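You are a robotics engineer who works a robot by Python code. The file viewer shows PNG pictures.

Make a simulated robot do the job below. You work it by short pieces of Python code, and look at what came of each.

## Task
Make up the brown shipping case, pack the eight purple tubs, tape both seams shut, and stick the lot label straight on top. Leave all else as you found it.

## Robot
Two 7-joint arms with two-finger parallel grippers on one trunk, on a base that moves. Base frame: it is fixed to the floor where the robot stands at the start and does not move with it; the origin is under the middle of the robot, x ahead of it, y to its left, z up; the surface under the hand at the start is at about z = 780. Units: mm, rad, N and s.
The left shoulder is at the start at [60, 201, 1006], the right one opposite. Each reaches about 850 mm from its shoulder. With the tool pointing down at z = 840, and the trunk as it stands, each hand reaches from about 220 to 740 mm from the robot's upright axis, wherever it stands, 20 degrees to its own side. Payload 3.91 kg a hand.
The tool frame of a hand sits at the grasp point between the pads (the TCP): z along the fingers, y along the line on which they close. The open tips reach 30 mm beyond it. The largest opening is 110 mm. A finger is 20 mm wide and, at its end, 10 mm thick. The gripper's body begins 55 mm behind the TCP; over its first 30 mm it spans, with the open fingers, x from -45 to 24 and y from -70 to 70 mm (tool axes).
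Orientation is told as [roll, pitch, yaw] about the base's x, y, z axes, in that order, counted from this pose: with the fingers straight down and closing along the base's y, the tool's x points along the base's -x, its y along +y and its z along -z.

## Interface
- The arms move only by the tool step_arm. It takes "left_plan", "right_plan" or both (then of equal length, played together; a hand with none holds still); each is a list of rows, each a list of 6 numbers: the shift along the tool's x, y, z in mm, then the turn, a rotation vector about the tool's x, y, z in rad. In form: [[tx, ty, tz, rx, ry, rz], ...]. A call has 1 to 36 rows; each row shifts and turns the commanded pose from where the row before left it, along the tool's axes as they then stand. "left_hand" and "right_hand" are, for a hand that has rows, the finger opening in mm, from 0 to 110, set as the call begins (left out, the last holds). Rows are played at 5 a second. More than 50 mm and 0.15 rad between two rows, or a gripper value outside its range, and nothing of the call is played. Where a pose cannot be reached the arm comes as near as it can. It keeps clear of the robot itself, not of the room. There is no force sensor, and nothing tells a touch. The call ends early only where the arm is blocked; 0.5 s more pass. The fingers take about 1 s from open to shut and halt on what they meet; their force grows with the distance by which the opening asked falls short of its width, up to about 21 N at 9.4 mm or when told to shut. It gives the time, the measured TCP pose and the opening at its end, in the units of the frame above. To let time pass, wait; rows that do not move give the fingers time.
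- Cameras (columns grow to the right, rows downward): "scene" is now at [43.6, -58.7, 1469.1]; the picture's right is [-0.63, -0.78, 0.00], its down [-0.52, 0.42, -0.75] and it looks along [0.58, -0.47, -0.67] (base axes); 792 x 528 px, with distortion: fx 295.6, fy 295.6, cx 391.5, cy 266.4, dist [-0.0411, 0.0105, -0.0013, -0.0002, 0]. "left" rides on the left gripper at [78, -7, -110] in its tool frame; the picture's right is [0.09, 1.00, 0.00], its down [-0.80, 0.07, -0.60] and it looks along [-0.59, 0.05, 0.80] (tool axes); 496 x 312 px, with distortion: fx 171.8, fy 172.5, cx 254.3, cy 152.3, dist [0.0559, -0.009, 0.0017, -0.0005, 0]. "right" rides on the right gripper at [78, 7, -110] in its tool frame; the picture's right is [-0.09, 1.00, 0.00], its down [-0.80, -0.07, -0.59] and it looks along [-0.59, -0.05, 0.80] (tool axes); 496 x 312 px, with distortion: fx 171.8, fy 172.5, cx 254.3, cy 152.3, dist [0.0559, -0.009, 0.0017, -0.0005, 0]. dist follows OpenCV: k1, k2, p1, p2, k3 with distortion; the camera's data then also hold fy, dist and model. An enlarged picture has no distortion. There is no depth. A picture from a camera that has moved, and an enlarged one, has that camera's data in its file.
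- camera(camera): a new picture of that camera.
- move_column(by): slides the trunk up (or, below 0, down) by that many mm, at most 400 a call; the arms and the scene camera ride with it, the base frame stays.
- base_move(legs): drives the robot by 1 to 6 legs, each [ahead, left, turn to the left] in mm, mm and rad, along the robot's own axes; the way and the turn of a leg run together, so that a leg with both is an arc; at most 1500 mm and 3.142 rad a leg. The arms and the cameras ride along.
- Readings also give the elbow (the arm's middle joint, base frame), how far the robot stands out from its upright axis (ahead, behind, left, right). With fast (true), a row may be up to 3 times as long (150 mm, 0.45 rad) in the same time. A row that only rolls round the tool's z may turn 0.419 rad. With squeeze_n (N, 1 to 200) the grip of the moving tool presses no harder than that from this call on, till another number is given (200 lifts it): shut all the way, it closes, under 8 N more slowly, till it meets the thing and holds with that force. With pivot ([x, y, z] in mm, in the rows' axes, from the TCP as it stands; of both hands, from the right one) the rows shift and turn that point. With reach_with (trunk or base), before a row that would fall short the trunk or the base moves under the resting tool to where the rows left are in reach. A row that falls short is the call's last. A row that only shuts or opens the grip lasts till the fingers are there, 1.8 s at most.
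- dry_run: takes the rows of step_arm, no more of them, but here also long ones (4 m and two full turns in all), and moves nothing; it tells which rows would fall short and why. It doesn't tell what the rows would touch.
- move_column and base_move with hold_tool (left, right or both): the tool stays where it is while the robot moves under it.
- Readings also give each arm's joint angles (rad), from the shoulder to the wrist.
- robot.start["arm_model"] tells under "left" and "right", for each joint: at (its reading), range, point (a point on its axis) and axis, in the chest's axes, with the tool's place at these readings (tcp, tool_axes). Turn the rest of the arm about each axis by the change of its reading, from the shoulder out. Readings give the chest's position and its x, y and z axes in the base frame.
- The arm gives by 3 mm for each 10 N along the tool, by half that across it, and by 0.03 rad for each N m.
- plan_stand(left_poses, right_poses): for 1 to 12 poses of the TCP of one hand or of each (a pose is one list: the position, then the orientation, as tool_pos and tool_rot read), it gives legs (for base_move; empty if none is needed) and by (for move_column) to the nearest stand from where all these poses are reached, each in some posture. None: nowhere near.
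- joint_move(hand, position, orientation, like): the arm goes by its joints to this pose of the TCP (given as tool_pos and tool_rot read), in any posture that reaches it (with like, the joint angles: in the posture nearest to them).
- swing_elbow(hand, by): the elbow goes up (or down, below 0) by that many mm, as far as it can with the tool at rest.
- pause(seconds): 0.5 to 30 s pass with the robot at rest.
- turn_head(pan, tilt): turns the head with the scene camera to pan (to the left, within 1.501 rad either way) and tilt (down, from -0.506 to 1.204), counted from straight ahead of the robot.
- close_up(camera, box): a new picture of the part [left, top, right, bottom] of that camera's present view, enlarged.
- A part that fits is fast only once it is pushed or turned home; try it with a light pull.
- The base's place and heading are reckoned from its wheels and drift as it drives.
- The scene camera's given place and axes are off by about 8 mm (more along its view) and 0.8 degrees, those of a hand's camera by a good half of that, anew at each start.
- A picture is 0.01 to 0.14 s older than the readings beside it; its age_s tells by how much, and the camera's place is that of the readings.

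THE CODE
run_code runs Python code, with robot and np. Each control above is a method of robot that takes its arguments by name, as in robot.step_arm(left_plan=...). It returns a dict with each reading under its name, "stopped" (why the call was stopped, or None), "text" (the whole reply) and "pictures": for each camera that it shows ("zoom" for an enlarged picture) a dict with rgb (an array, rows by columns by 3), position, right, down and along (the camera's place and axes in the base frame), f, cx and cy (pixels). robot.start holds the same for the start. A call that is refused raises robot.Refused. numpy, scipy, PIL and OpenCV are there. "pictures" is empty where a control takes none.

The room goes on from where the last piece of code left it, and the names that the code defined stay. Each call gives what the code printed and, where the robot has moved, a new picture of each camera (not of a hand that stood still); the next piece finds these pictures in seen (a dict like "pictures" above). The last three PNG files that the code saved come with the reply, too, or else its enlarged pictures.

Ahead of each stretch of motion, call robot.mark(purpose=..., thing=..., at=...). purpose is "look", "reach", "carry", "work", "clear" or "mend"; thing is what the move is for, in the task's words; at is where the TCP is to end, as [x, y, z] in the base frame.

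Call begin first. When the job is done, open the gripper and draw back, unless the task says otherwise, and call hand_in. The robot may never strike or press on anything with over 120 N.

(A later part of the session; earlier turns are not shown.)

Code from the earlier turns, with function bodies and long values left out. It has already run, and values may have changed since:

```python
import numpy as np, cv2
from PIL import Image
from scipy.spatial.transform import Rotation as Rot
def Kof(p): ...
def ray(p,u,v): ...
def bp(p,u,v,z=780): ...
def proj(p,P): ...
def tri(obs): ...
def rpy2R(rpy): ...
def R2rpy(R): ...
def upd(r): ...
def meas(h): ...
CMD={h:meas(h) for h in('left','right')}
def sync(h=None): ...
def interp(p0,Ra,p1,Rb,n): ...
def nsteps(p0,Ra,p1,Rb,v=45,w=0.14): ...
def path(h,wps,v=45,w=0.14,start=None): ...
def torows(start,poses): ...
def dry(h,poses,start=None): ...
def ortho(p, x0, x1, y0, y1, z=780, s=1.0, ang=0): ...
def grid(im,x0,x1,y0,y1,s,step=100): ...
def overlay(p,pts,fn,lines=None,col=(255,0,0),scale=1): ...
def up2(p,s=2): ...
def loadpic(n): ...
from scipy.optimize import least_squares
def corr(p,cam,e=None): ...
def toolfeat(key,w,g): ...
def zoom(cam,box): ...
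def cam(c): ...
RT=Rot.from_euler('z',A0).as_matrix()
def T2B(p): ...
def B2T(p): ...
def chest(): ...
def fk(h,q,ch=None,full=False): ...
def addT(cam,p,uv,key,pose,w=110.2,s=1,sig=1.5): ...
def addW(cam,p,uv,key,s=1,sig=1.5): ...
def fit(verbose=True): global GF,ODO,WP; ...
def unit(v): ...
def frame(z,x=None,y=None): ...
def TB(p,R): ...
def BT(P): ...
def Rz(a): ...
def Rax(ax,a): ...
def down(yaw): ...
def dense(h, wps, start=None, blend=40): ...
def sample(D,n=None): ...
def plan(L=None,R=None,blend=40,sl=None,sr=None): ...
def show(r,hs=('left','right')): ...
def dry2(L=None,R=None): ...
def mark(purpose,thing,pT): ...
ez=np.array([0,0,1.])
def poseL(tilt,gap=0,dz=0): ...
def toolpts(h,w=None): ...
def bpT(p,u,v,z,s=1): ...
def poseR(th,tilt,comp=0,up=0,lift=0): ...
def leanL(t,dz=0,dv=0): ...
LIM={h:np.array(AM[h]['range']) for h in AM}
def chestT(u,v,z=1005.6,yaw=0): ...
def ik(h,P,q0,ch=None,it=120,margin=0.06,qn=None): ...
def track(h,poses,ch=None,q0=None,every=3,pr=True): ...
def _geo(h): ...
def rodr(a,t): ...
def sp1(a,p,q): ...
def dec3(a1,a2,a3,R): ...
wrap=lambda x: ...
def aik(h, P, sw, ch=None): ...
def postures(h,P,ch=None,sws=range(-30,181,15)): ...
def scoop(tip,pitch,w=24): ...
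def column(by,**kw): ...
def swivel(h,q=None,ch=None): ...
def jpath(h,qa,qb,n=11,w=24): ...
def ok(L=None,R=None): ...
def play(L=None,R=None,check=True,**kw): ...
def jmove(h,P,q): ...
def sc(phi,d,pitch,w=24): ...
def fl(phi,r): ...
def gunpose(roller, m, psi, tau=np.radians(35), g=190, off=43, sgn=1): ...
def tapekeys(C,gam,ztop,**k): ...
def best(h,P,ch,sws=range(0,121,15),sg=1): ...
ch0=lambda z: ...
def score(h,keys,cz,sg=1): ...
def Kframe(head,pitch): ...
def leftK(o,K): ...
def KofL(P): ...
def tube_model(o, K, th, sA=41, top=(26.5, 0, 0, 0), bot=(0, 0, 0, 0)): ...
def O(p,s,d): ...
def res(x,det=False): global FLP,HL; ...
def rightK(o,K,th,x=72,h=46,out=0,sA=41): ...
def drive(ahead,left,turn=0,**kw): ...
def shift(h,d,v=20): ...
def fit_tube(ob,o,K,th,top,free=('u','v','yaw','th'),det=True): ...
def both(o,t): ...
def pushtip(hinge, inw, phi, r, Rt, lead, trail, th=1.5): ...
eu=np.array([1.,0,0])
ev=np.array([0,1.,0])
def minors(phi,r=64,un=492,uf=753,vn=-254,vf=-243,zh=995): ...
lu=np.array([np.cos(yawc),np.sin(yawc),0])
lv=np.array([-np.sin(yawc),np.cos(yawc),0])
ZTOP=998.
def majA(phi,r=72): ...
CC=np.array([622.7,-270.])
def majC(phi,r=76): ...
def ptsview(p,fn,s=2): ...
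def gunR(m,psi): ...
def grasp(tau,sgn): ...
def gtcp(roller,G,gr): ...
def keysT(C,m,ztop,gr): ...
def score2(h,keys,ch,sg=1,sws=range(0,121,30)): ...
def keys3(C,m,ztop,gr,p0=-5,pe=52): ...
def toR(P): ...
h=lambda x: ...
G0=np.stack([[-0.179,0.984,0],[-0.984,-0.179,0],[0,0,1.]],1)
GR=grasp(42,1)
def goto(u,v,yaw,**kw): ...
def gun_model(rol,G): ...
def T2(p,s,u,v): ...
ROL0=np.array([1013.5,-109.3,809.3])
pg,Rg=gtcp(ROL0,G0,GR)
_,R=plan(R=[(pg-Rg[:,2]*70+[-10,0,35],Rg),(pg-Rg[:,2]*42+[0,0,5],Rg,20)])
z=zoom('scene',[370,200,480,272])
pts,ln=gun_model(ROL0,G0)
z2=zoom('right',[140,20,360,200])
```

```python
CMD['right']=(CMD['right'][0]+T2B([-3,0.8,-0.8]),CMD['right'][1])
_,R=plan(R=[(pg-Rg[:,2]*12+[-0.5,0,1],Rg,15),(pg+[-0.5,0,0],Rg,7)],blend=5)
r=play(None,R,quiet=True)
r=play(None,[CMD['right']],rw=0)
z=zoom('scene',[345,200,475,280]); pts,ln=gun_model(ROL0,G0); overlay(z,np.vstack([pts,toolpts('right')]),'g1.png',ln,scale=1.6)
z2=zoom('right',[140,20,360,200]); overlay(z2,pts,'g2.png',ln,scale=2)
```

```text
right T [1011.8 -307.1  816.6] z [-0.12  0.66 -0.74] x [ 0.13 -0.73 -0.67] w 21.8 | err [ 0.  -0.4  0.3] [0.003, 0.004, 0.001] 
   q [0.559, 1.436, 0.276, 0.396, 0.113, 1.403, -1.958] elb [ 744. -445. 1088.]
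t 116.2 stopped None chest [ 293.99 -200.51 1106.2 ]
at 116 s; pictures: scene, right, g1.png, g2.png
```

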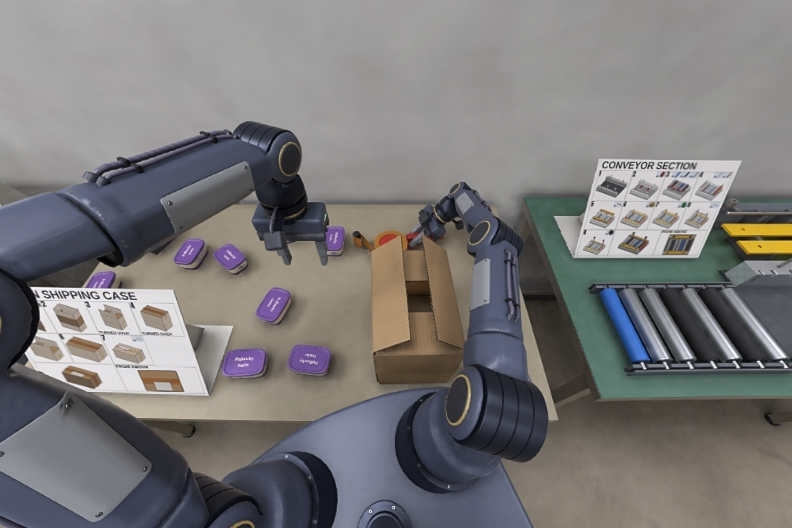

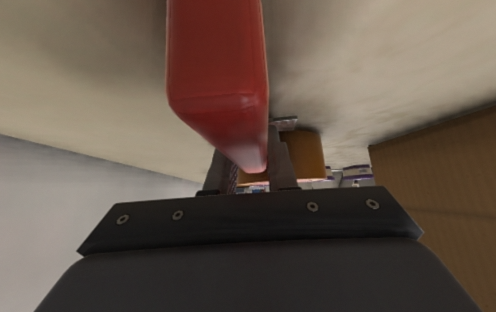

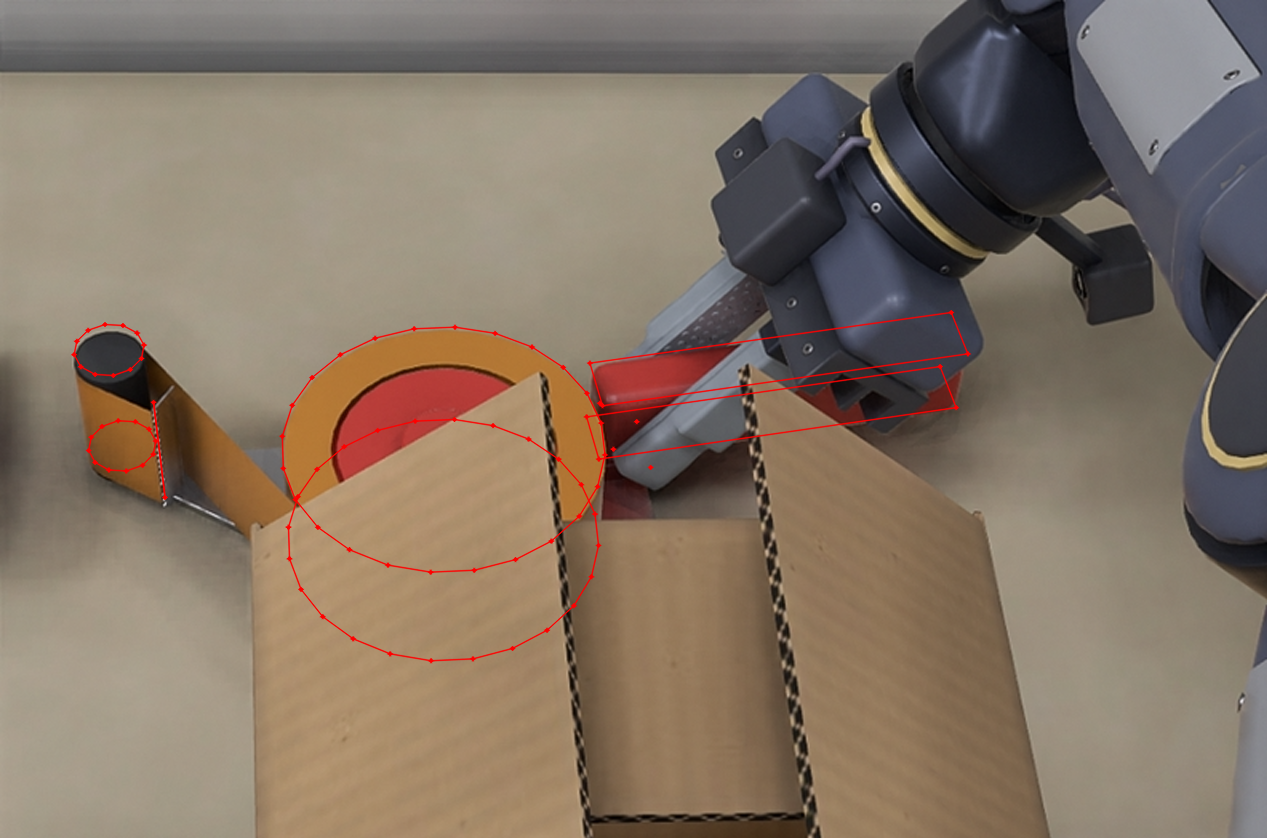

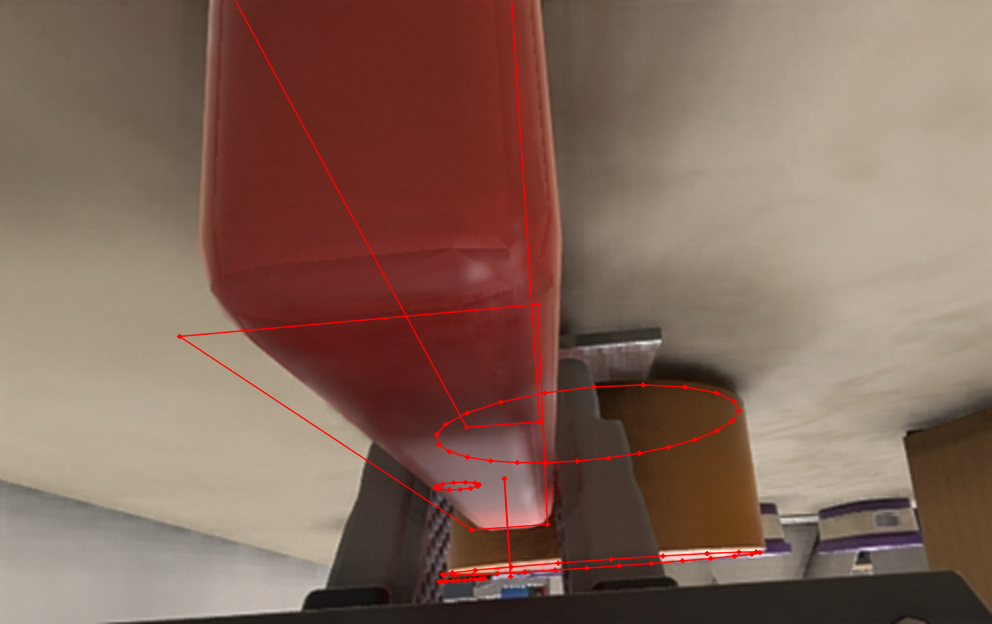

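```python
import inspect
ps=cam('scene'); pl=cam('left'); pr_=cam('right')
Image.fromarray(cv2.resize(ps['rgb'],None,fx=2,fy=2,interpolation=cv2.INTER_CUBIC)).save('s.png')
Image.fromarray(cv2.resize(pl['rgb'],None,fx=2,fy=2,interpolation=cv2.INTER_CUBIC)).save('l.png')
Image.fromarray(cv2.resize(pr_['rgb'],None,fx=2,fy=2,interpolation=cv2.INTER_CUBIC)).save('r.png')
for h in CMD: print(h, BT(CMD[h]))
print(GR, keys3 if 'keys3' in globals() else None)
```

```text
left (array([ 688.52,  -57.82, 1135.  ]), array([[-1.,  0.,  0.],
       [ 0.,  1., -0.],
       [-0., -0., -1.]]))
right (array([1011.71, -306.75,  816.3 ]), array([[ 0.13, -0.98, -0.12],
       [-0.73, -0.18,  0.66],
       [-0.67,  0.  , -0.74]]))
(array([-194. ,   36.6,    7. ]), array([[-0.74,  0.  ,  0.67],
       [ 0.  ,  1.  ,  0.  ],
       [-0.67,  0.  , -0.74]])) <function keys3 at 0x7faab158c7c0>
at 116 s; pictures: s.png, l.png, r.png
```

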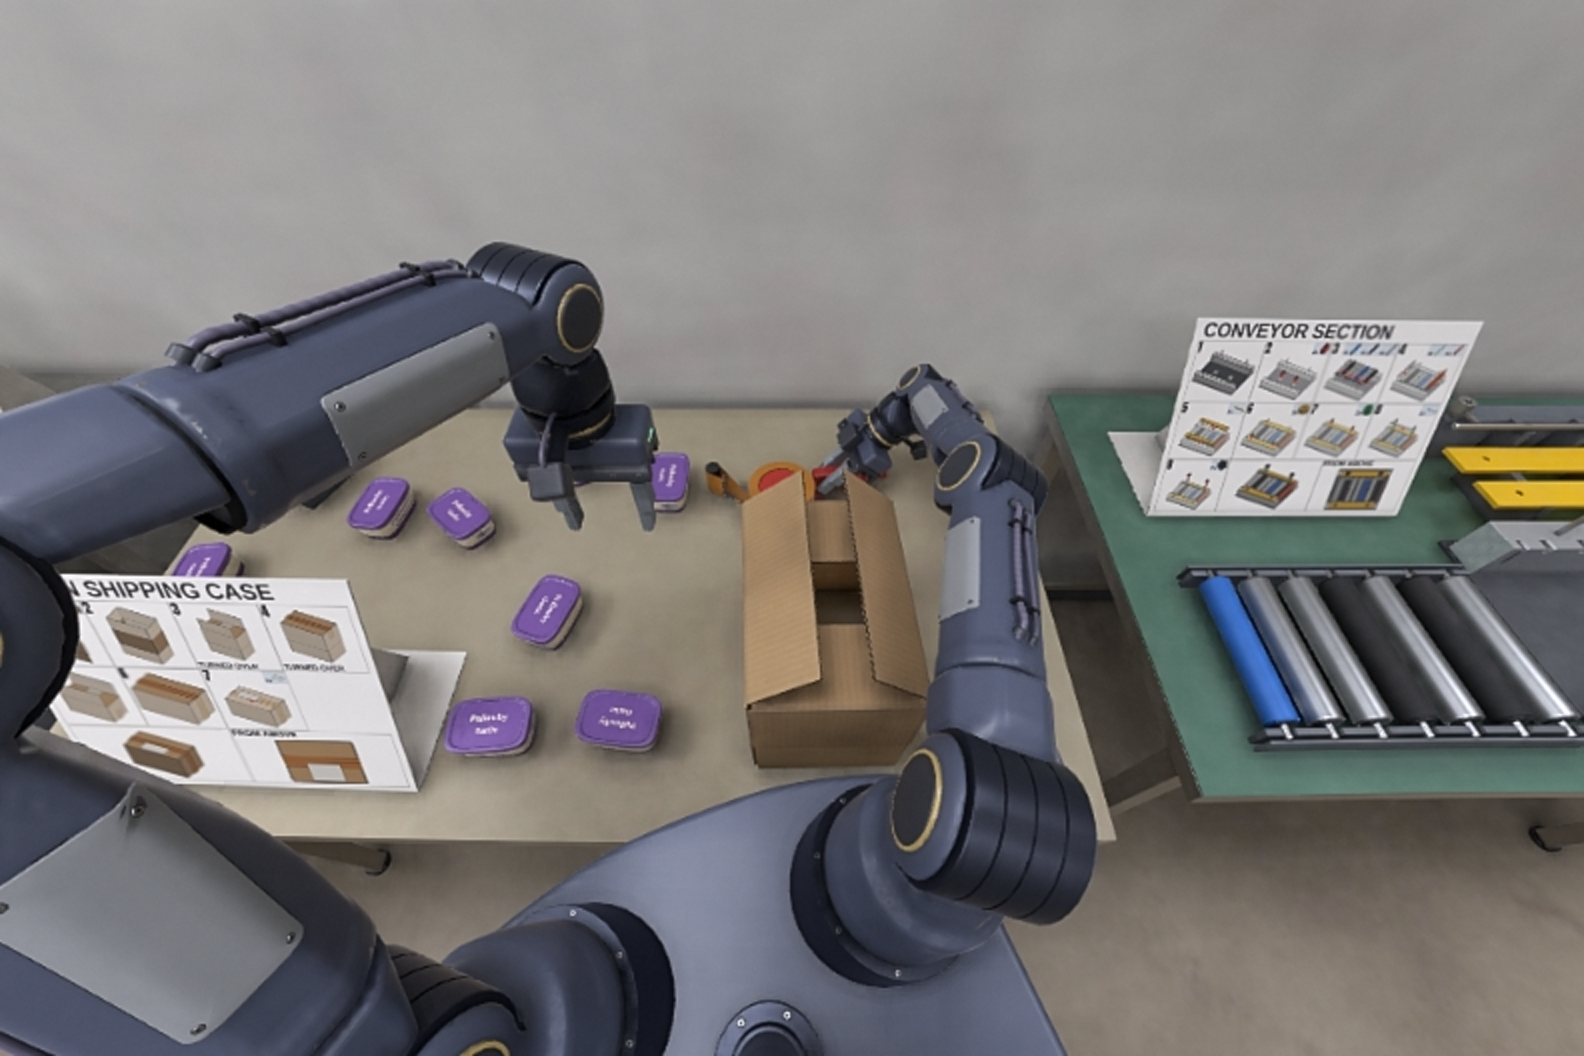

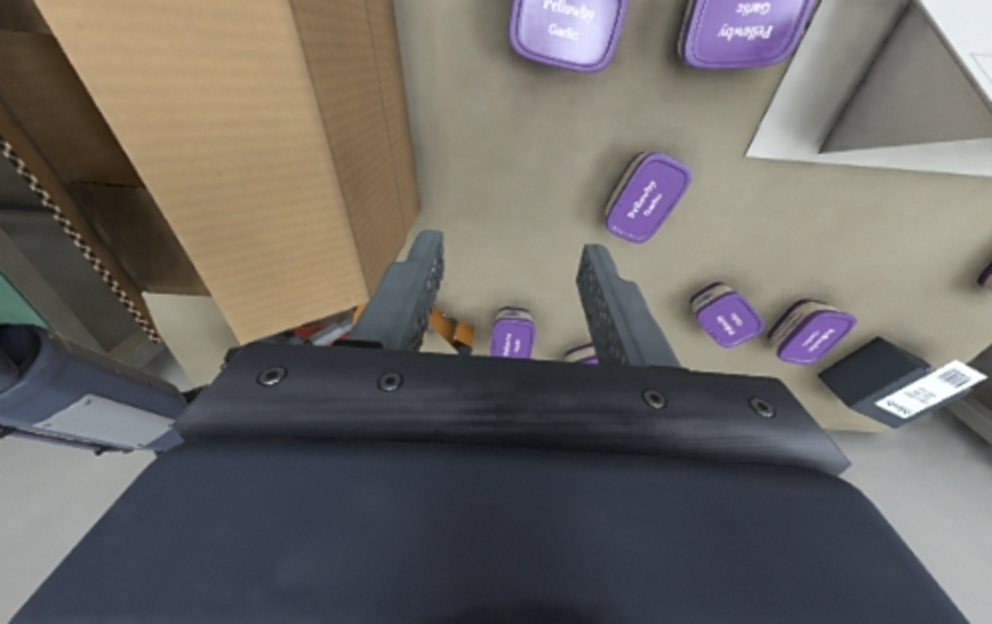

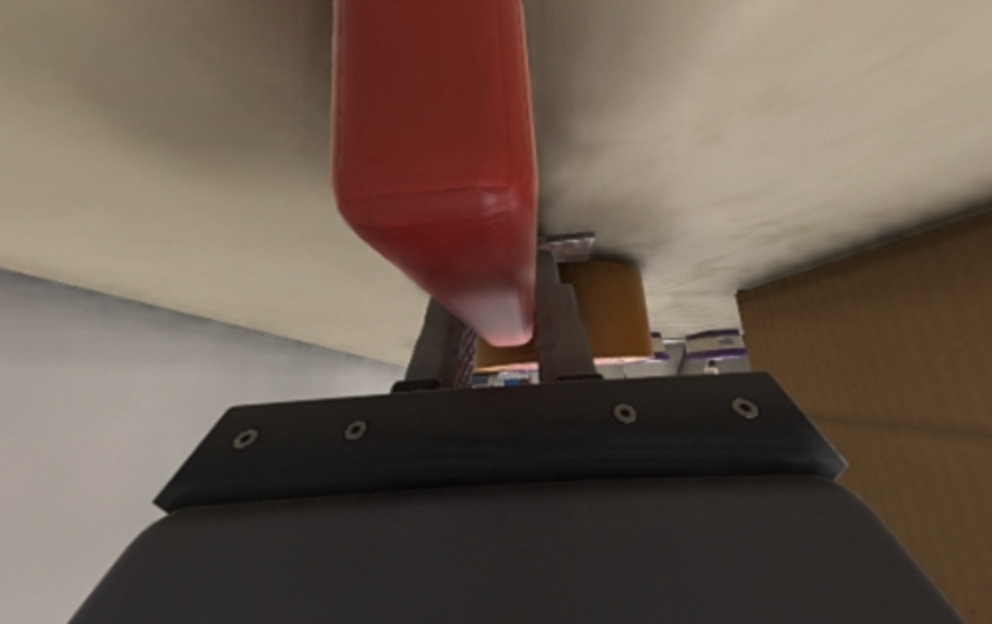

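```python
print(LIM['right'],LIM['left'])
print(CC,ZTOP,lu,lv)
for psi in(-20,-10,0):
    P=TB(*gtcp([798+12+25,-262,950],gunR(-eu,psi),GR)); print(psi,BT(P)[0]); postures('right',P,sws=range(0,121,30))
print(swivel('right'),swivel('left'))
```

```text
[[-2.25  2.25]
 [-1.47  2.06]
 [-2.57  2.57]
 [ 0.03  2.65]
 [-2.86  2.86]
 [-2.01  2.01]
 [-3.    3.  ]] [[-2.25  2.25]
 [-1.47  2.06]
 [-2.57  2.57]
 [ 0.03  2.65]
 [-2.86  2.86]
 [-2.01  2.01]
 [-3.    3.  ]]
[ 622.7 -270. ] 998.0 [1.   0.04 0.  ] [-0.04  1.    0.  ]
-20 [ 935.74 -269.   1119.78]
  sw 0 [ 0.14  0.79 -0.45  0.9  -2.33 -1.72 -1.54] mg 0.29 elb [ 680. -393. 1318.]
  sw 0 [ 0.14  0.79 -0.45  0.9   0.81  1.72  1.6 ] mg 0.29 elb [ 680. -393. 1318.]
  sw 30 [ 0.44  0.77  0.25  0.9  -2.78 -1.59 -1.34] mg 0.08 elb [ 678. -464. 1300.]
  sw 30 [0.44 0.77 0.25 0.9  0.36 1.59 1.8 ] mg 0.42 elb [ 678. -464. 1300.]
  sw 60 [ 0.69  0.89  0.89  0.9  -0.11  1.56  2.03] mg 0.45 elb [ 686. -517. 1250.]
  sw 90 [ 0.8   1.09  1.43  0.9   2.57 -1.64 -0.89] mg 0.29 elb [ 701. -537. 1181.]
  sw 90 [ 0.8   1.09  1.43  0.9  -0.57  1.64  2.25] mg 0.37 elb [ 701. -537. 1181.]
  sw 120 [ 0.77  1.3   1.9   0.9   2.13 -1.81 -0.72] mg 0.20 elb [ 720. -520. 1113.]
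  sw 120 [ 0.77  1.3   1.9   0.9  -1.01  1.81  2.42] mg 0.20 elb [ 720. -520. 1113.]
-10 [ 904.73 -269.   1134.7 ]
  sw 0 [-0.    0.62 -0.56  1.19 -2.33 -1.55 -1.74] mg 0.46 elb [ 633. -391. 1366.]
  sw 0 [-0.    0.62 -0.56  1.19  0.81  1.55  1.4 ] mg 0.46 elb [ 633. -391. 1366.]
  sw 30 [ 0.49  0.58  0.29  1.19 -2.78 -1.38 -1.49] mg 0.08 elb [ 631. -482. 1342.]
  sw 30 [0.49 0.58 0.29 1.19 0.36 1.38 1.65] mg 0.62 elb [ 631. -482. 1342.]
  sw 60 [ 0.85  0.75  1.02  1.19 -0.13  1.35  1.96] mg 0.66 elb [ 644. -550. 1279.]
  sw 90 [ 0.95  1.02  1.53  1.19  2.53 -1.46 -0.9 ] mg 0.33 elb [ 669. -577. 1193.]
  sw 90 [ 0.95  1.02  1.53  1.19 -0.61  1.46  2.25] mg 0.55 elb [ 669. -577. 1193.]
  sw 90 [-2.19 -1.02 -1.61  1.19  2.53 -1.46 -0.9 ] mg 0.06 elb [ 669. -577. 1193.]
  sw 90 [-2.19 -1.02 -1.61  1.19 -0.61  1.46  2.25] mg 0.06 elb [ 669. -577. 1193.]
  sw 120 [ 0.9   1.29  1.96  1.19  2.1  -1.68 -0.69] mg 0.33 elb [ 699. -556. 1106.]
  sw 120 [ 0.9   1.29  1.96  1.19 -1.04  1.68  2.45] mg 0.33 elb [ 699. -556. 1106.]
  sw 120 [-2.24 -1.29 -1.18  1.19  2.1  -1.68 -0.69] mg 0.01 elb [ 699. -556. 1106.]
  sw 120 [-2.24 -1.29 -1.18  1.19 -1.04  1.68  2.45] mg 0.01 elb [ 699. -556. 1106.]
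0 [ 871.6 -269.  1144. ]
  sw 0 [-0.2   0.47 -0.74  1.44 -2.29 -1.4  -1.94] mg 0.57 elb [ 585. -388. 1399.]
  sw 0 [-0.2   0.47 -0.74  1.44  0.85  1.4   1.2 ] mg 0.61 elb [ 585. -388. 1399.]
  sw 30 [ 0.58  0.41  0.38  1.44 -2.76 -1.19 -1.63] mg 0.10 elb [ 583. -496. 1373.]
  sw 30 [0.58 0.41 0.38 1.44 0.38 1.19 1.51] mg 0.82 elb [ 583. -496. 1373.]
  sw 60 [ 1.04  0.65  1.19  1.44 -0.16  1.15  1.89] mg 0.86 elb [ 601. -576. 1300.]
  sw 60 [-2.1  -0.65 -1.95  1.44 -0.16  1.15  1.89] mg 0.15 elb [ 601. -576. 1300.]
  sw 90 [ 1.11  0.97  1.65  1.44  2.48 -1.29 -0.9 ] mg 0.39 elb [ 636. -609. 1200.]
  sw 90 [ 1.11  0.97  1.65  1.44 -0.67  1.29  2.24] mg 0.71 elb [ 636. -609. 1200.]
  sw 90 [-2.03 -0.97 -1.49  1.44  2.48 -1.29 -0.9 ] mg 0.22 elb [ 636. -609. 1200.]
  sw 90 [-2.03 -0.97 -1.49  1.44 -0.67  1.29  2.24] mg 0.22 elb [ 636. -609. 1200.]
  sw 120 [ 1.02  1.29  2.02  1.44  2.06 -1.57 -0.67] mg 0.44 elb [ 677. -585. 1100.]
  sw 120 [ 1.02  1.29  2.02  1.44 -1.08  1.57  2.47] mg 0.44 elb [ 677. -585. 1100.]
  sw 120 [-2.12 -1.29 -1.12  1.44  2.06 -1.57 -0.67] mg 0.13 elb [ 677. -585. 1100.]
  sw 120 [-2.12 -1.29 -1.12  1.44 -1.08  1.57  2.47] mg 0.13 elb [ 677. -585. 1100.]
33.539770123777465 21.02270309948703
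at 116 s; pictures: none, as the robot has not moved
```

```python
mark('carry','tape gun',[1005,-305,905])
L,R=plan(R=[shift('right',[-2,0,25],12),shift('right',[-6,2,90],25)])
track('right',R)
play(R=R)
pz=zoom('scene',[330,190,480,290]); pr2=cam('right')
p,Rm=BT(meas('right')); Gm=Rm@GR[1].T; rol=p-Gm@GR[0]; print(rol,Gm)
pts,ln=gun_model(rol,Gm); overlay(pz,pts,'a.png',ln)
Image.fromarray(np.vstack([cv2.resize(x['rgb'],None,fx=2,fy=2,interpolation=cv2.INTER_CUBIC) for x in(pr_,pr2)])).save('r.png')
```

```text
0 [ 0.56  1.41  0.28  0.43  0.11  1.39 -1.95] elb [ 746. -446. 1097.] wr [1035. -442.  980.] 
3 [ 0.55  1.26  0.28  0.58  0.12  1.38 -1.9 ] elb [ 741. -458. 1147.] wr [1032. -440. 1035.] 
4 [ 0.54  1.2   0.29  0.62  0.12  1.39 -1.88] elb [ 737. -461. 1164.] wr [1030. -440. 1059.] 
right T [1006.5 -306.3  905.6] z [-0.12  0.65 -0.75] x [ 0.13 -0.73 -0.67] w 21.8 | err [ 0.8 -1.6 -0.7] [-0.005, 0.004, -0.0] 
   q [0.546, 1.192, 0.284, 0.635, 0.119, 1.384, -1.88] elb [ 735. -461. 1167.]
t 117.7 stopped None chest [ 294.53 -200.57 1106.1 ]
[1007.81 -108.92  897.63] [[-0.18 -0.98  0.  ]
 [ 0.98 -0.18  0.  ]
 [-0.    0.01  1.  ]]
at 118 s; pictures: scene, right, a.png, r.png
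```

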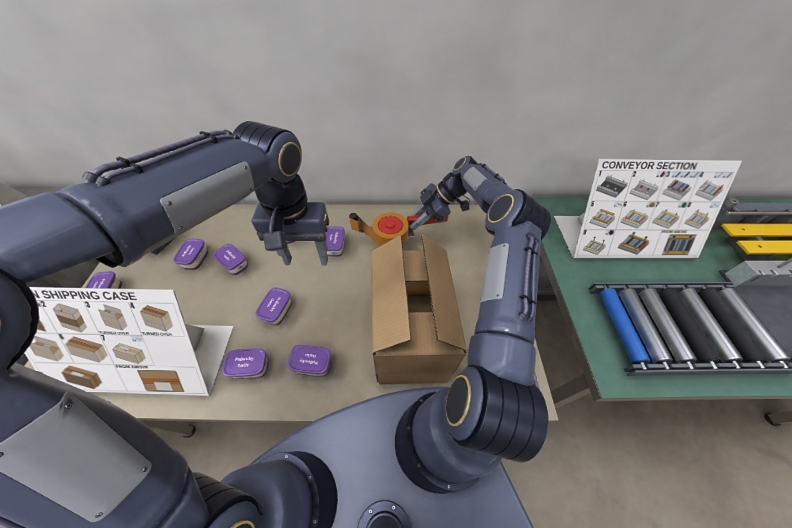

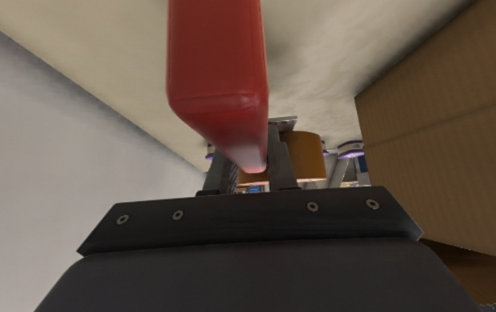

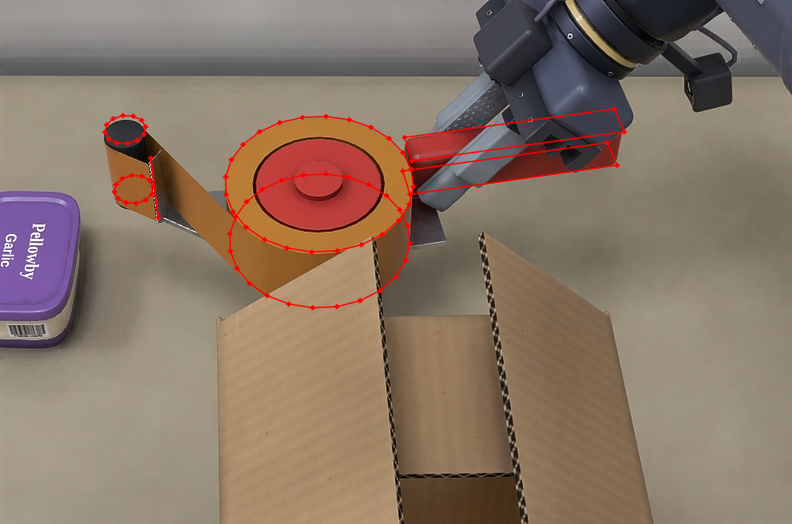

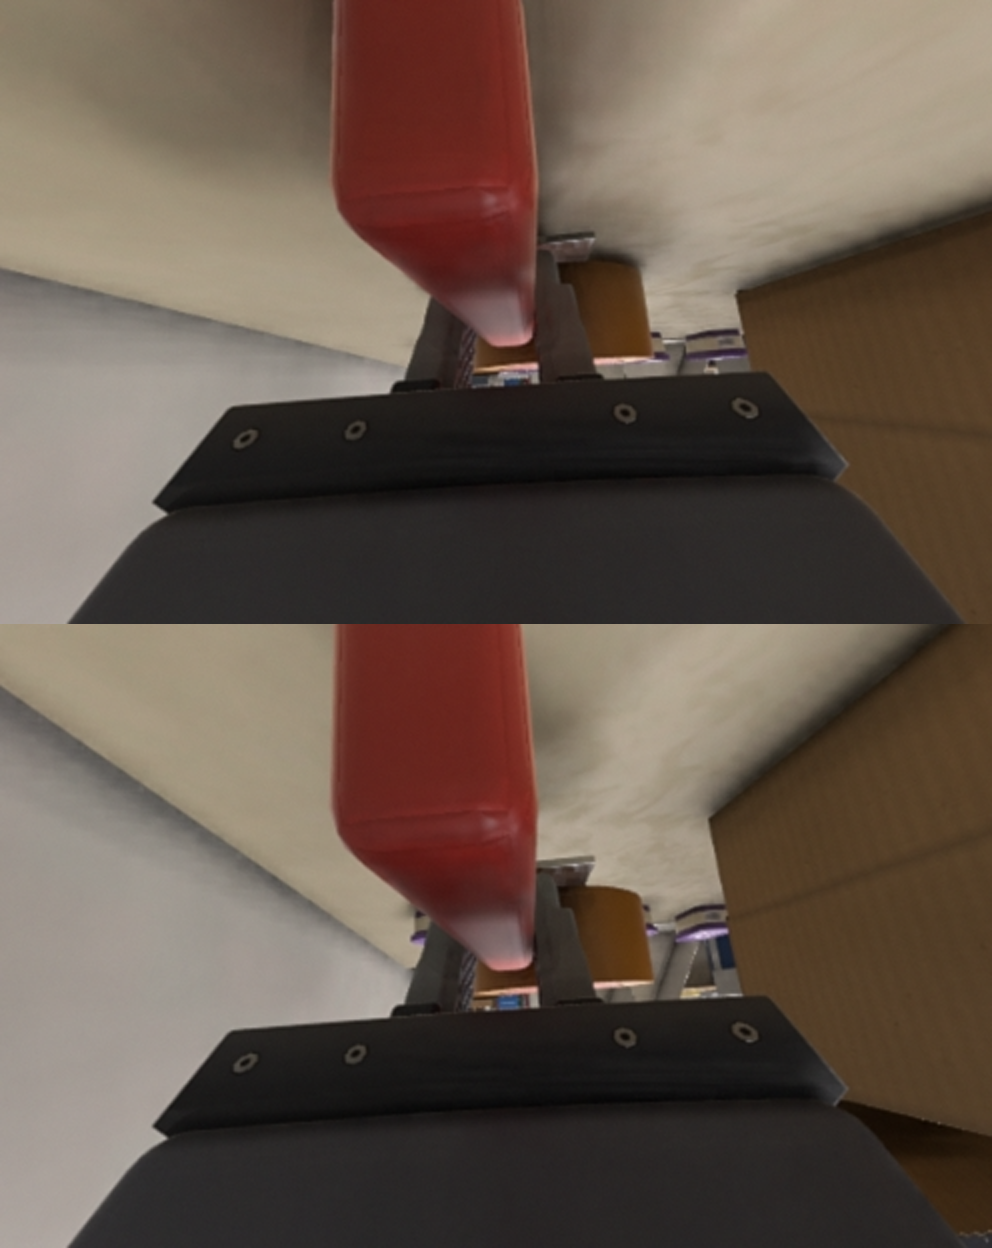

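```python
pr_=pr2
def gunpose(P):
    p,Rm=BT(P); G=Rm@GR[1].T; return p-G@GR[0],G
p0,R0=BT(CMD['right']); pe,Re=gtcp([885,-262,952],gunR(-eu,-12),GR); print(pe)
rz=lambda a: Rot.from_rotvec([0,0,a]).as_matrix()
D=R0.T@Re; print(Rot.from_matrix(D).as_rotvec())
def rollto(R0,Re,ang,t):
    E=R0@rz(ang); dv=Rot.from_matrix(Re@E.T).as_rotvec()
    return Rot.from_rotvec(dv*t).as_matrix()@R0@rz(ang*t)
ang=np.radians(190)
wp=[(np.array([990,-300,985]),rollto(R0,Re,ang,0.2)),(np.array([975,-290,1055]),rollto(R0,Re,ang,0.45)),(np.array([965,-280,1105]),rollto(R0,Re,ang,0.72)),(pe,Re)]
wl=[(np.array([697,-200,1130]),down(0.035)),(np.array([700,-265,1118]),down(0.035))]
L,R=plan(L=wl,R=wp); print(len(R))
track('right',R); track('left',L,every=8)
for P in R[::2]:
    X=B2T(gun_model(*gunpose(P))[0]); print(np.round(gunpose(P)[0]),X.min(0).round(),X.max(0).round())
ok(L,R)
```

```text
[ 961.14 -269.   1134.15]
[ 0.18 -0.03 -2.86]
25
0 [ 0.54  1.16  0.27  0.66  0.15  1.39 -1.74] elb [ 735. -462. 1178.] wr [1028. -439. 1074.] 
3 [ 0.51  1.05  0.22  0.75  0.22  1.41 -1.31] elb [ 723. -463. 1216.] wr [1019. -439. 1119.] 
6 [ 0.47  0.96  0.16  0.79  0.29  1.44 -0.89] elb [ 713. -458. 1244.] wr [1012. -437. 1155.] 
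9 [ 0.43  0.9   0.1   0.82  0.36  1.48 -0.47] elb [ 704. -453. 1266.] wr [1005. -434. 1186.] 
12 [ 0.39  0.85  0.04  0.83  0.42  1.51 -0.05] elb [ 696. -446. 1282.] wr [1000. -431. 1211.] 
15 [ 0.35  0.82 -0.02  0.83  0.48  1.55  0.37] elb [ 690. -439. 1294.] wr [ 996. -429. 1231.] 
18 [ 0.31  0.8  -0.08  0.83  0.54  1.57  0.79] elb [ 686. -432. 1303.] wr [ 993. -427. 1248.] 
21 [ 0.28  0.79 -0.14  0.82  0.59  1.6   1.2 ] elb [ 684. -425. 1307.] wr [ 992. -424. 1258.] 
24 [ 0.24  0.78 -0.19  0.82  0.64  1.62  1.61] elb [ 681. -419. 1313.] wr [ 990. -421. 1268.] 
0 [-0.63  0.54  0.06  1.51 -0.35  1.32  0.53] elb [ 411.   61. 1414.] wr [ 684.  -70. 1340.] 
8 [-0.94  0.66 -0.1   1.46 -0.49  1.38  1.33] elb [ 419.  -12. 1414.] wr [ 670. -176. 1327.] 
16 [-1.14  0.93 -0.26  1.19 -0.47  1.66  1.95] elb [ 443. -105. 1380.] wr [ 692. -277. 1303.] 
23 [-1.32  1.28 -0.65  0.72 -0.15  1.95  2.23] elb [ 431. -233. 1288.] wr [ 706. -380. 1303.] FAIL 24 0.11
24 [-1.36  1.29 -0.65  0.62 -0.13  1.95  2.26] elb [ 423. -239. 1286.] wr [ 681. -409. 1325.] FAIL 48 0.23
[1023. -108.  912.] [ 913. -403.  886.] [1037.  -95.  946.]
[1052. -114.  931.] [ 922. -401.  904.] [1071. -102.  989.]
[1077. -127.  944.] [ 933. -397.  917.] [1098. -114. 1026.]
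[1094. -144.  945.] [ 921. -389.  918.] [1118. -129. 1052.]
[1102. -166.  942.] [ 905. -377.  916.] [1128. -148. 1071.]
[1101. -189.  937.] [ 895. -363.  913.] [1127. -154. 1106.]
[1089. -213.  927.] [ 892. -347.  906.] [1116. -162. 1135.]
[1068. -235.  919.] [ 892. -332.  901.] [1094. -172. 1162.]
[1039. -253.  916.] [ 897. -316.  900.] [1079. -185. 1186.]
[1003. -265.  916.] [ 910. -302.  902.] [1072. -199. 1205.]
[ 964. -271.  920.] [ 928. -299.  908.] [1060. -213. 1217.]
[ 923. -270.  932.] [ 907. -297.  920.] [1043. -226. 1225.]
[ 885. -262.  952.] [ 873. -287.  940.] [1022. -237. 1233.]
Traceback (most recent call last):
  File "code90", line 17, in <module>
    ok(L,R)
    ~~^^^^^
  File "code38", line 12, in ok
    if not t.startswith('every row'): raise RuntimeError(t)
                                      ^^^^^^^^^^^^^^^^^^^^^
RuntimeError: left hand would fall short: row 23 (row 23: the arm would meet the other arm; short by 15.0 mm and 0.052 rad; no clear posture reaches the last pose from here; it does with the base 0.0 mm ahead and -100.0 to the left; it does with the tool turned by [-0.384, -0.244, -0.244] rad about the base axes; with reach_with the robot looks for a place from which the rows are in reach)
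at 118 s; pictures: scene
```

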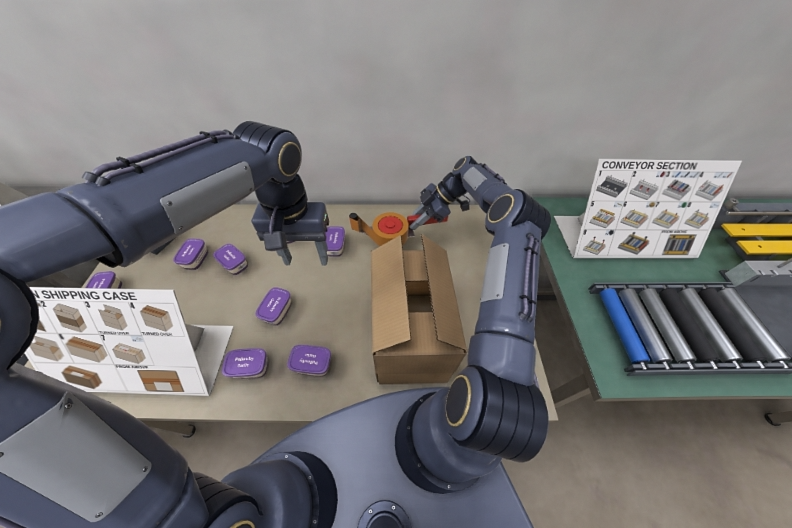

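```python
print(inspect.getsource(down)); print(down(0.035)); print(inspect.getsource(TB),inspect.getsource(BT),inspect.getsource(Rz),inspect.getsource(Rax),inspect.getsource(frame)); print(BT(L[-1]))
```

```text
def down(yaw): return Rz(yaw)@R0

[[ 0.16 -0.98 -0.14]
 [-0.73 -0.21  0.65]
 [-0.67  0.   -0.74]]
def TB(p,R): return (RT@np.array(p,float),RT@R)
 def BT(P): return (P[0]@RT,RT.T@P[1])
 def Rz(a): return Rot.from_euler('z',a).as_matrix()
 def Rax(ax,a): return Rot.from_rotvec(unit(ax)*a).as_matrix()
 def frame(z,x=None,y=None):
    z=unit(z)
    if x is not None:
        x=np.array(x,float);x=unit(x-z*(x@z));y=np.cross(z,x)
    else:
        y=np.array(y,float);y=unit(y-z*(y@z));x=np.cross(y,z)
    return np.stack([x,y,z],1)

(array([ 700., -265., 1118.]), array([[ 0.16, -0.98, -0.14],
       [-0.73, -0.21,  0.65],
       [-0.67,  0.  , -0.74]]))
at 118 s; pictures: none, as the robot has not moved
```

```python
def down(yaw): return Rz(yaw)@np.diag([-1.,1,-1])
import types,dis
used=set()
def names(co):
    for i in dis.get_instructions(co):
        if i.opname=='LOAD_GLOBAL': yield i.argval
    for k in co.co_consts:
        if isinstance(k,types.CodeType): yield from names(k)
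G_=globals()
for k,f in list(G_.items()):
    if isinstance(f,types.FunctionType) and f.__globals__ is G_:
        for n in names(f.__code__):
            if n in G_ and not isinstance(G_[n],(types.FunctionType,types.ModuleType,type)): used.add((n,k))
d={}
for n,k in used: d.setdefault(n,[]).append(k)
print(d)
wl=[(np.array([697,-200,1130]),down(0.035)),(np.array([700,-265,1118]),down(0.035))]
L,R=plan(L=wl,R=wp)
track('left',L,every=8); ok(L,R)
```

```text
{'RT': ['chestT', 'TB', 'T2B', 'B2T', 'tube_model', 'gun_model', 'BT'], 'CW': ['tube_model', 'poseR'], 'LIM': ['aik', 'ik'], 'robot': ['column', '_play', 'jmove', 'dry2', 'dry', 'mark', 'drive', 'cam', 'ok', 'zoom'], 'LOG': ['play'], 'ez': ['poseL', 'poseR', 'leanL', 'keys3', 'tapekeys', 'gunR', 'fl', 'aik', 'Kframe', 'keysT', 'swivel', 'scoop', 'pushtip'], 'FL': ['poseL', 'poseR'], 'STAND': ['addT', 'addW'], 'ST': ['upd', 'toolpts', 'swivel', 'play', 'track', 'meas', 'show', 'column', 'chest'], 'CMD': ['ok', 'shift', 'show', 'path', 'column', '_play', 'jmove', 'dry2', 'dry', 'drive', 'dense', 'play', 'sync'], 'FLP': ['tube_model'], 'tipL': ['leanL'], 'GH': ['grasp'], 'R0': ['rpy2R', 'R2rpy'], 'CL': ['poseR', 'tube_model', 'rightK'], 'OBS': ['addT', 'addW', 'fit'], 'lv': ['majC', 'majA'], 'RRm': ['minors'], 'A0': ['goto', 'drive'], 'GEO': ['aik'], 'CAL': ['corr', 'fit'], 'CC': ['majC', 'majA'], 'ed': ['poseR', 'leanL', 'scoop', 'poseL'], 'o_': ['res'], 'AM': ['_geo', 'fk'], 'GL': ['leftK', 'KofL'], 'ed2': ['fl'], 'eu': ['minors'], 'GR': ['gunpose'], 'ZTOP': ['majA', 'majC'], 'GB': ['grasp'], 'WP': ['fit'], 'GN': ['grasp'], 'ea': ['scoop'], 'ob': ['res'], 'RLm': ['minors'], 'RA': ['majA'], 'GF': ['fit'], 'Hh': ['fl'], 'RC': ['majC'], 'ODO': ['fit'], 'K3': ['both'], 'WZ': ['fit'], 'HL': ['tube_model'], 'off': ['both'],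 'K': ['res'], 'ea2': ['fl']}
0 [-0.6   0.55  0.09  1.5  -0.32  1.34  0.45] elb [ 415.   65. 1412.] wr [ 689.  -66. 1340.] 
8 [-0.71  0.65  0.11  1.42 -0.31  1.35  0.59] elb [ 437.   32. 1405.] wr [ 693. -133. 1337.] 
16 [-0.82  0.76  0.12  1.3  -0.3   1.38  0.71] elb [ 457.   -8. 1394.] wr [ 697. -199. 1334.] 
24 [-0.91  0.9   0.13  1.15 -0.29  1.4   0.79] elb [ 476.  -54. 1374.] wr [ 700. -265. 1323.]
at 118 s; pictures: scene
```

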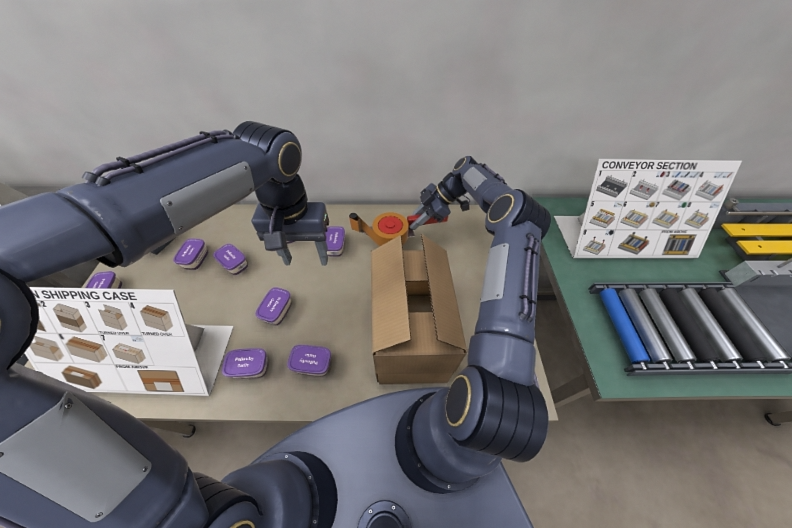

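```python
R0=np.diag([-1.,1,-1]); print(BT(meas('left')))
pz=zoom('scene',[330,220,510,400]); print(pz['rgb'].shape)
def casemodel(c,yaw,skew,zt,fl=(45,45,45,45),low=None):
    # c centre (u,v); yaw of long walls, skew of short walls (deg); zt top of long walls; fl fold from upright of A(left),B(far),C(right),D(near)
    l=Rz(np.radians(yaw))@eu; w=Rz(np.radians(yaw+skew))@ev; c=np.r_[c,0.]
    cs=[c-l*130.5+w*90,c+l*130.5+w*90,c+l*130.5-w*90,c-l*130.5-w*90]; pts=[];ln=[]
    def quad(q):
        n=len(pts); pts.extend(q); ln.extend([(n+i,n+(i+1)%4) for i in range(4)])
    for i in range(4):
        a,b=cs[i],cs[(i+1)%4]; t=unit(b-a); inw=np.cross(t,ez); dz=0 if i%2==0 else 3
        quad([a+ez*(zt-dz),b+ez*(zt-dz),b+ez*(zt-127+dz),a+ez*(zt-127+dz)])
        if fl[i] is not None:
            f=91*(ez*np.cos(np.radians(fl[i]))+inw*np.sin(np.radians(fl[i]))); h0=ez*(zt-dz)
            quad([a+t*3.5+h0,b-t*3.5+h0,b-t*3.5+h0+f,a+t*3.5+h0+f])
        if low is not None:
            f=91*(-ez*np.cos(np.radians(low[i]))+inw*np.sin(np.radians(low[i]))); h0=ez*(zt-127+dz)
            quad([a+t*3.5+h0,b-t*3.5+h0,b-t*3.5+h0+f,a+t*3.5+h0+f])
    return np.array(pts)@RT.T,ln
pts,ln=casemodel((668,-266),2,1.5,998,(45,None,45,None),(0,0,0,0)); overlay(pz,pts,'a.png',ln,scale=2)
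up2
```

```text
(array([ 689.92,  -58.5 , 1134.4 ]), array([[-1.  ,  0.01, -0.01],
       [ 0.01,  1.  ,  0.  ],
       [ 0.01,  0.  , -1.  ]]))
(524, 792, 3)
at 118 s; pictures: a.png
```

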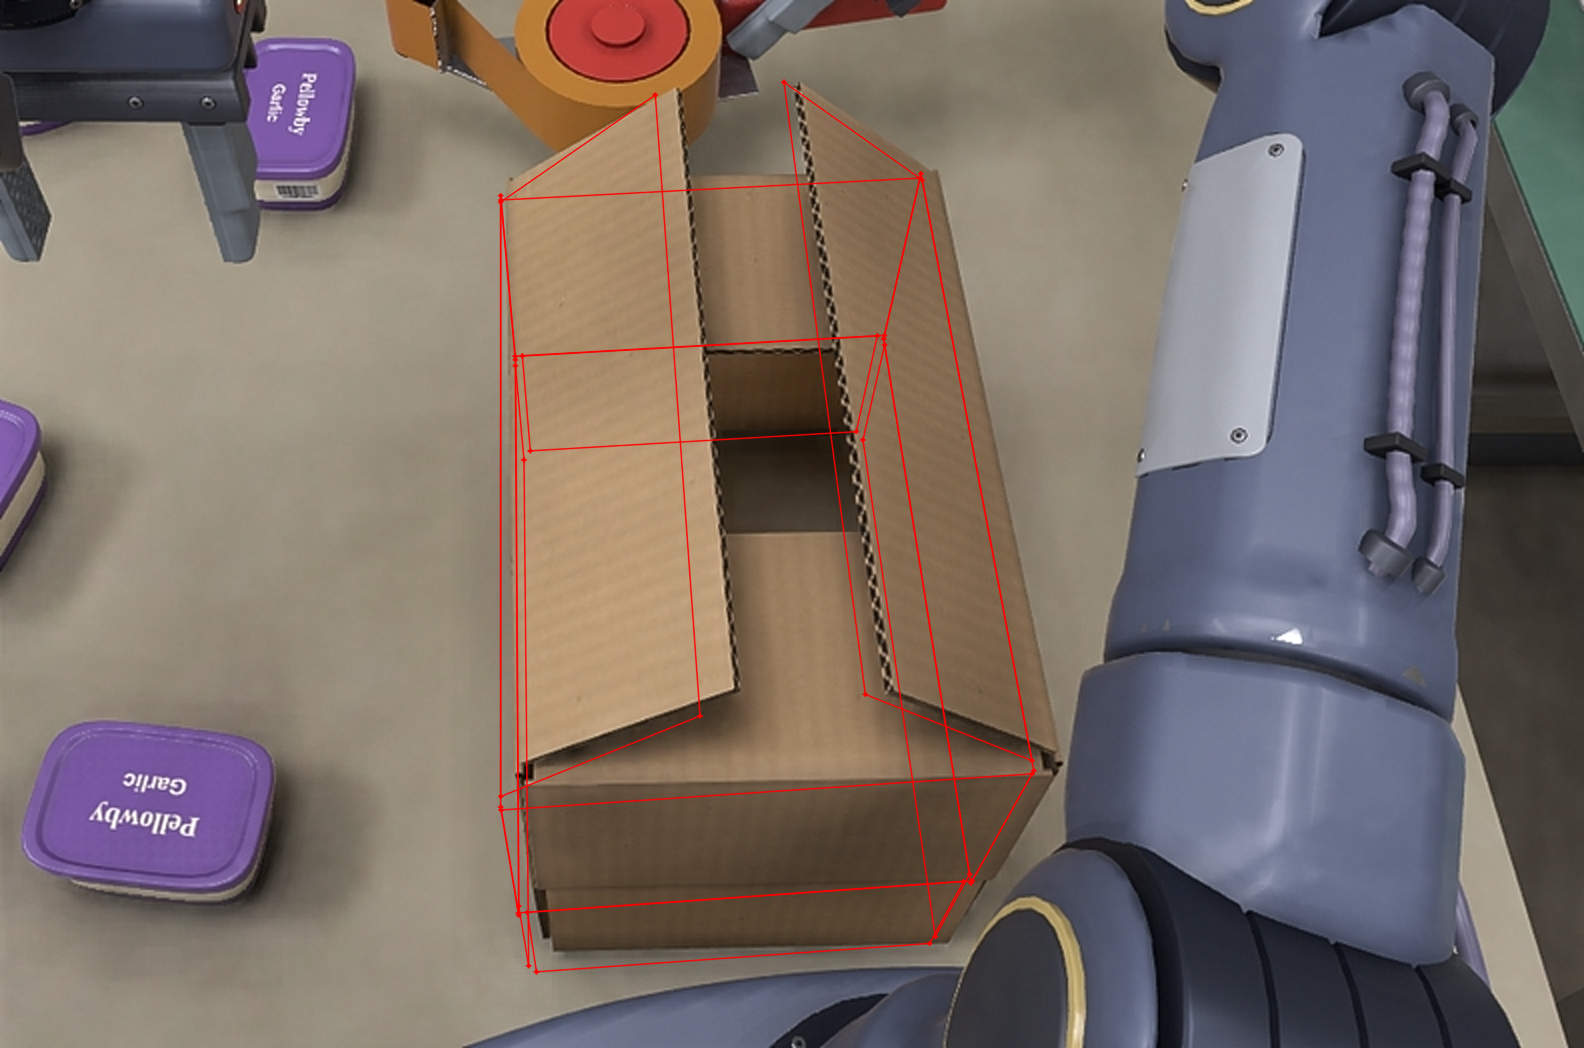

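```python
def fitcase(obs,x0,fl,low,free=(0,1,2,3,4,5,6)):
    # x: u,v,yaw,skew,zt,flA,flC
    x0=np.array(x0,float); free=list(free)
    def mk(y):
        x=x0.copy(); x[free]=y; f=list(fl)
        if f[0] is not None: f[0]=x[5]
        if f[2] is not None: f[2]=x[6]
        return x,casemodel(x[:2],x[2],x[3],x[4],f,low)
    def rs(y):
        P=mk(y)[1][0]; return np.concatenate([proj(p,P[i])[0]-((np.array(uv)+.5)/s-.5) for p,s,i,uv in obs])
    so=least_squares(rs,x0[free],loss='soft_l1'); print(so.fun.reshape(-1,2).round(1).tolist()); x,m=mk(so.x); print(x.round(1)); return x,m
obs=[(pz,2,i,uv) for i,uv in[(0,(526,765)),(1,(512,180)),(20,(933,171)),(21,(1057,755)),(6,(681,90)),(7,(737,690)),(27,(798,86)),(26,(887,690)),(38,(553,951)),(39,(948,941))]]
xc,(pts,ln)=fitcase(obs,(668,-266,2,1.5,998,45,45),(45,None,45,None),(0,0,0,0)); overlay(pz,pts,'a.png',ln,scale=2);
```

```text
[[-0.2, 6.6], [1.5, 0.0], [0.0, 0.4], [-1.0, 4.5], [-0.2, -1.5], [0.8, 0.1], [-0.9, -1.5], [0.2, 0.3], [1.1, -1.4], [-0.8, -2.0]]
[ 674.7 -273.1    2.5   -1.4  995.3   49.5   45.7]
at 118 s; pictures: a.png
```

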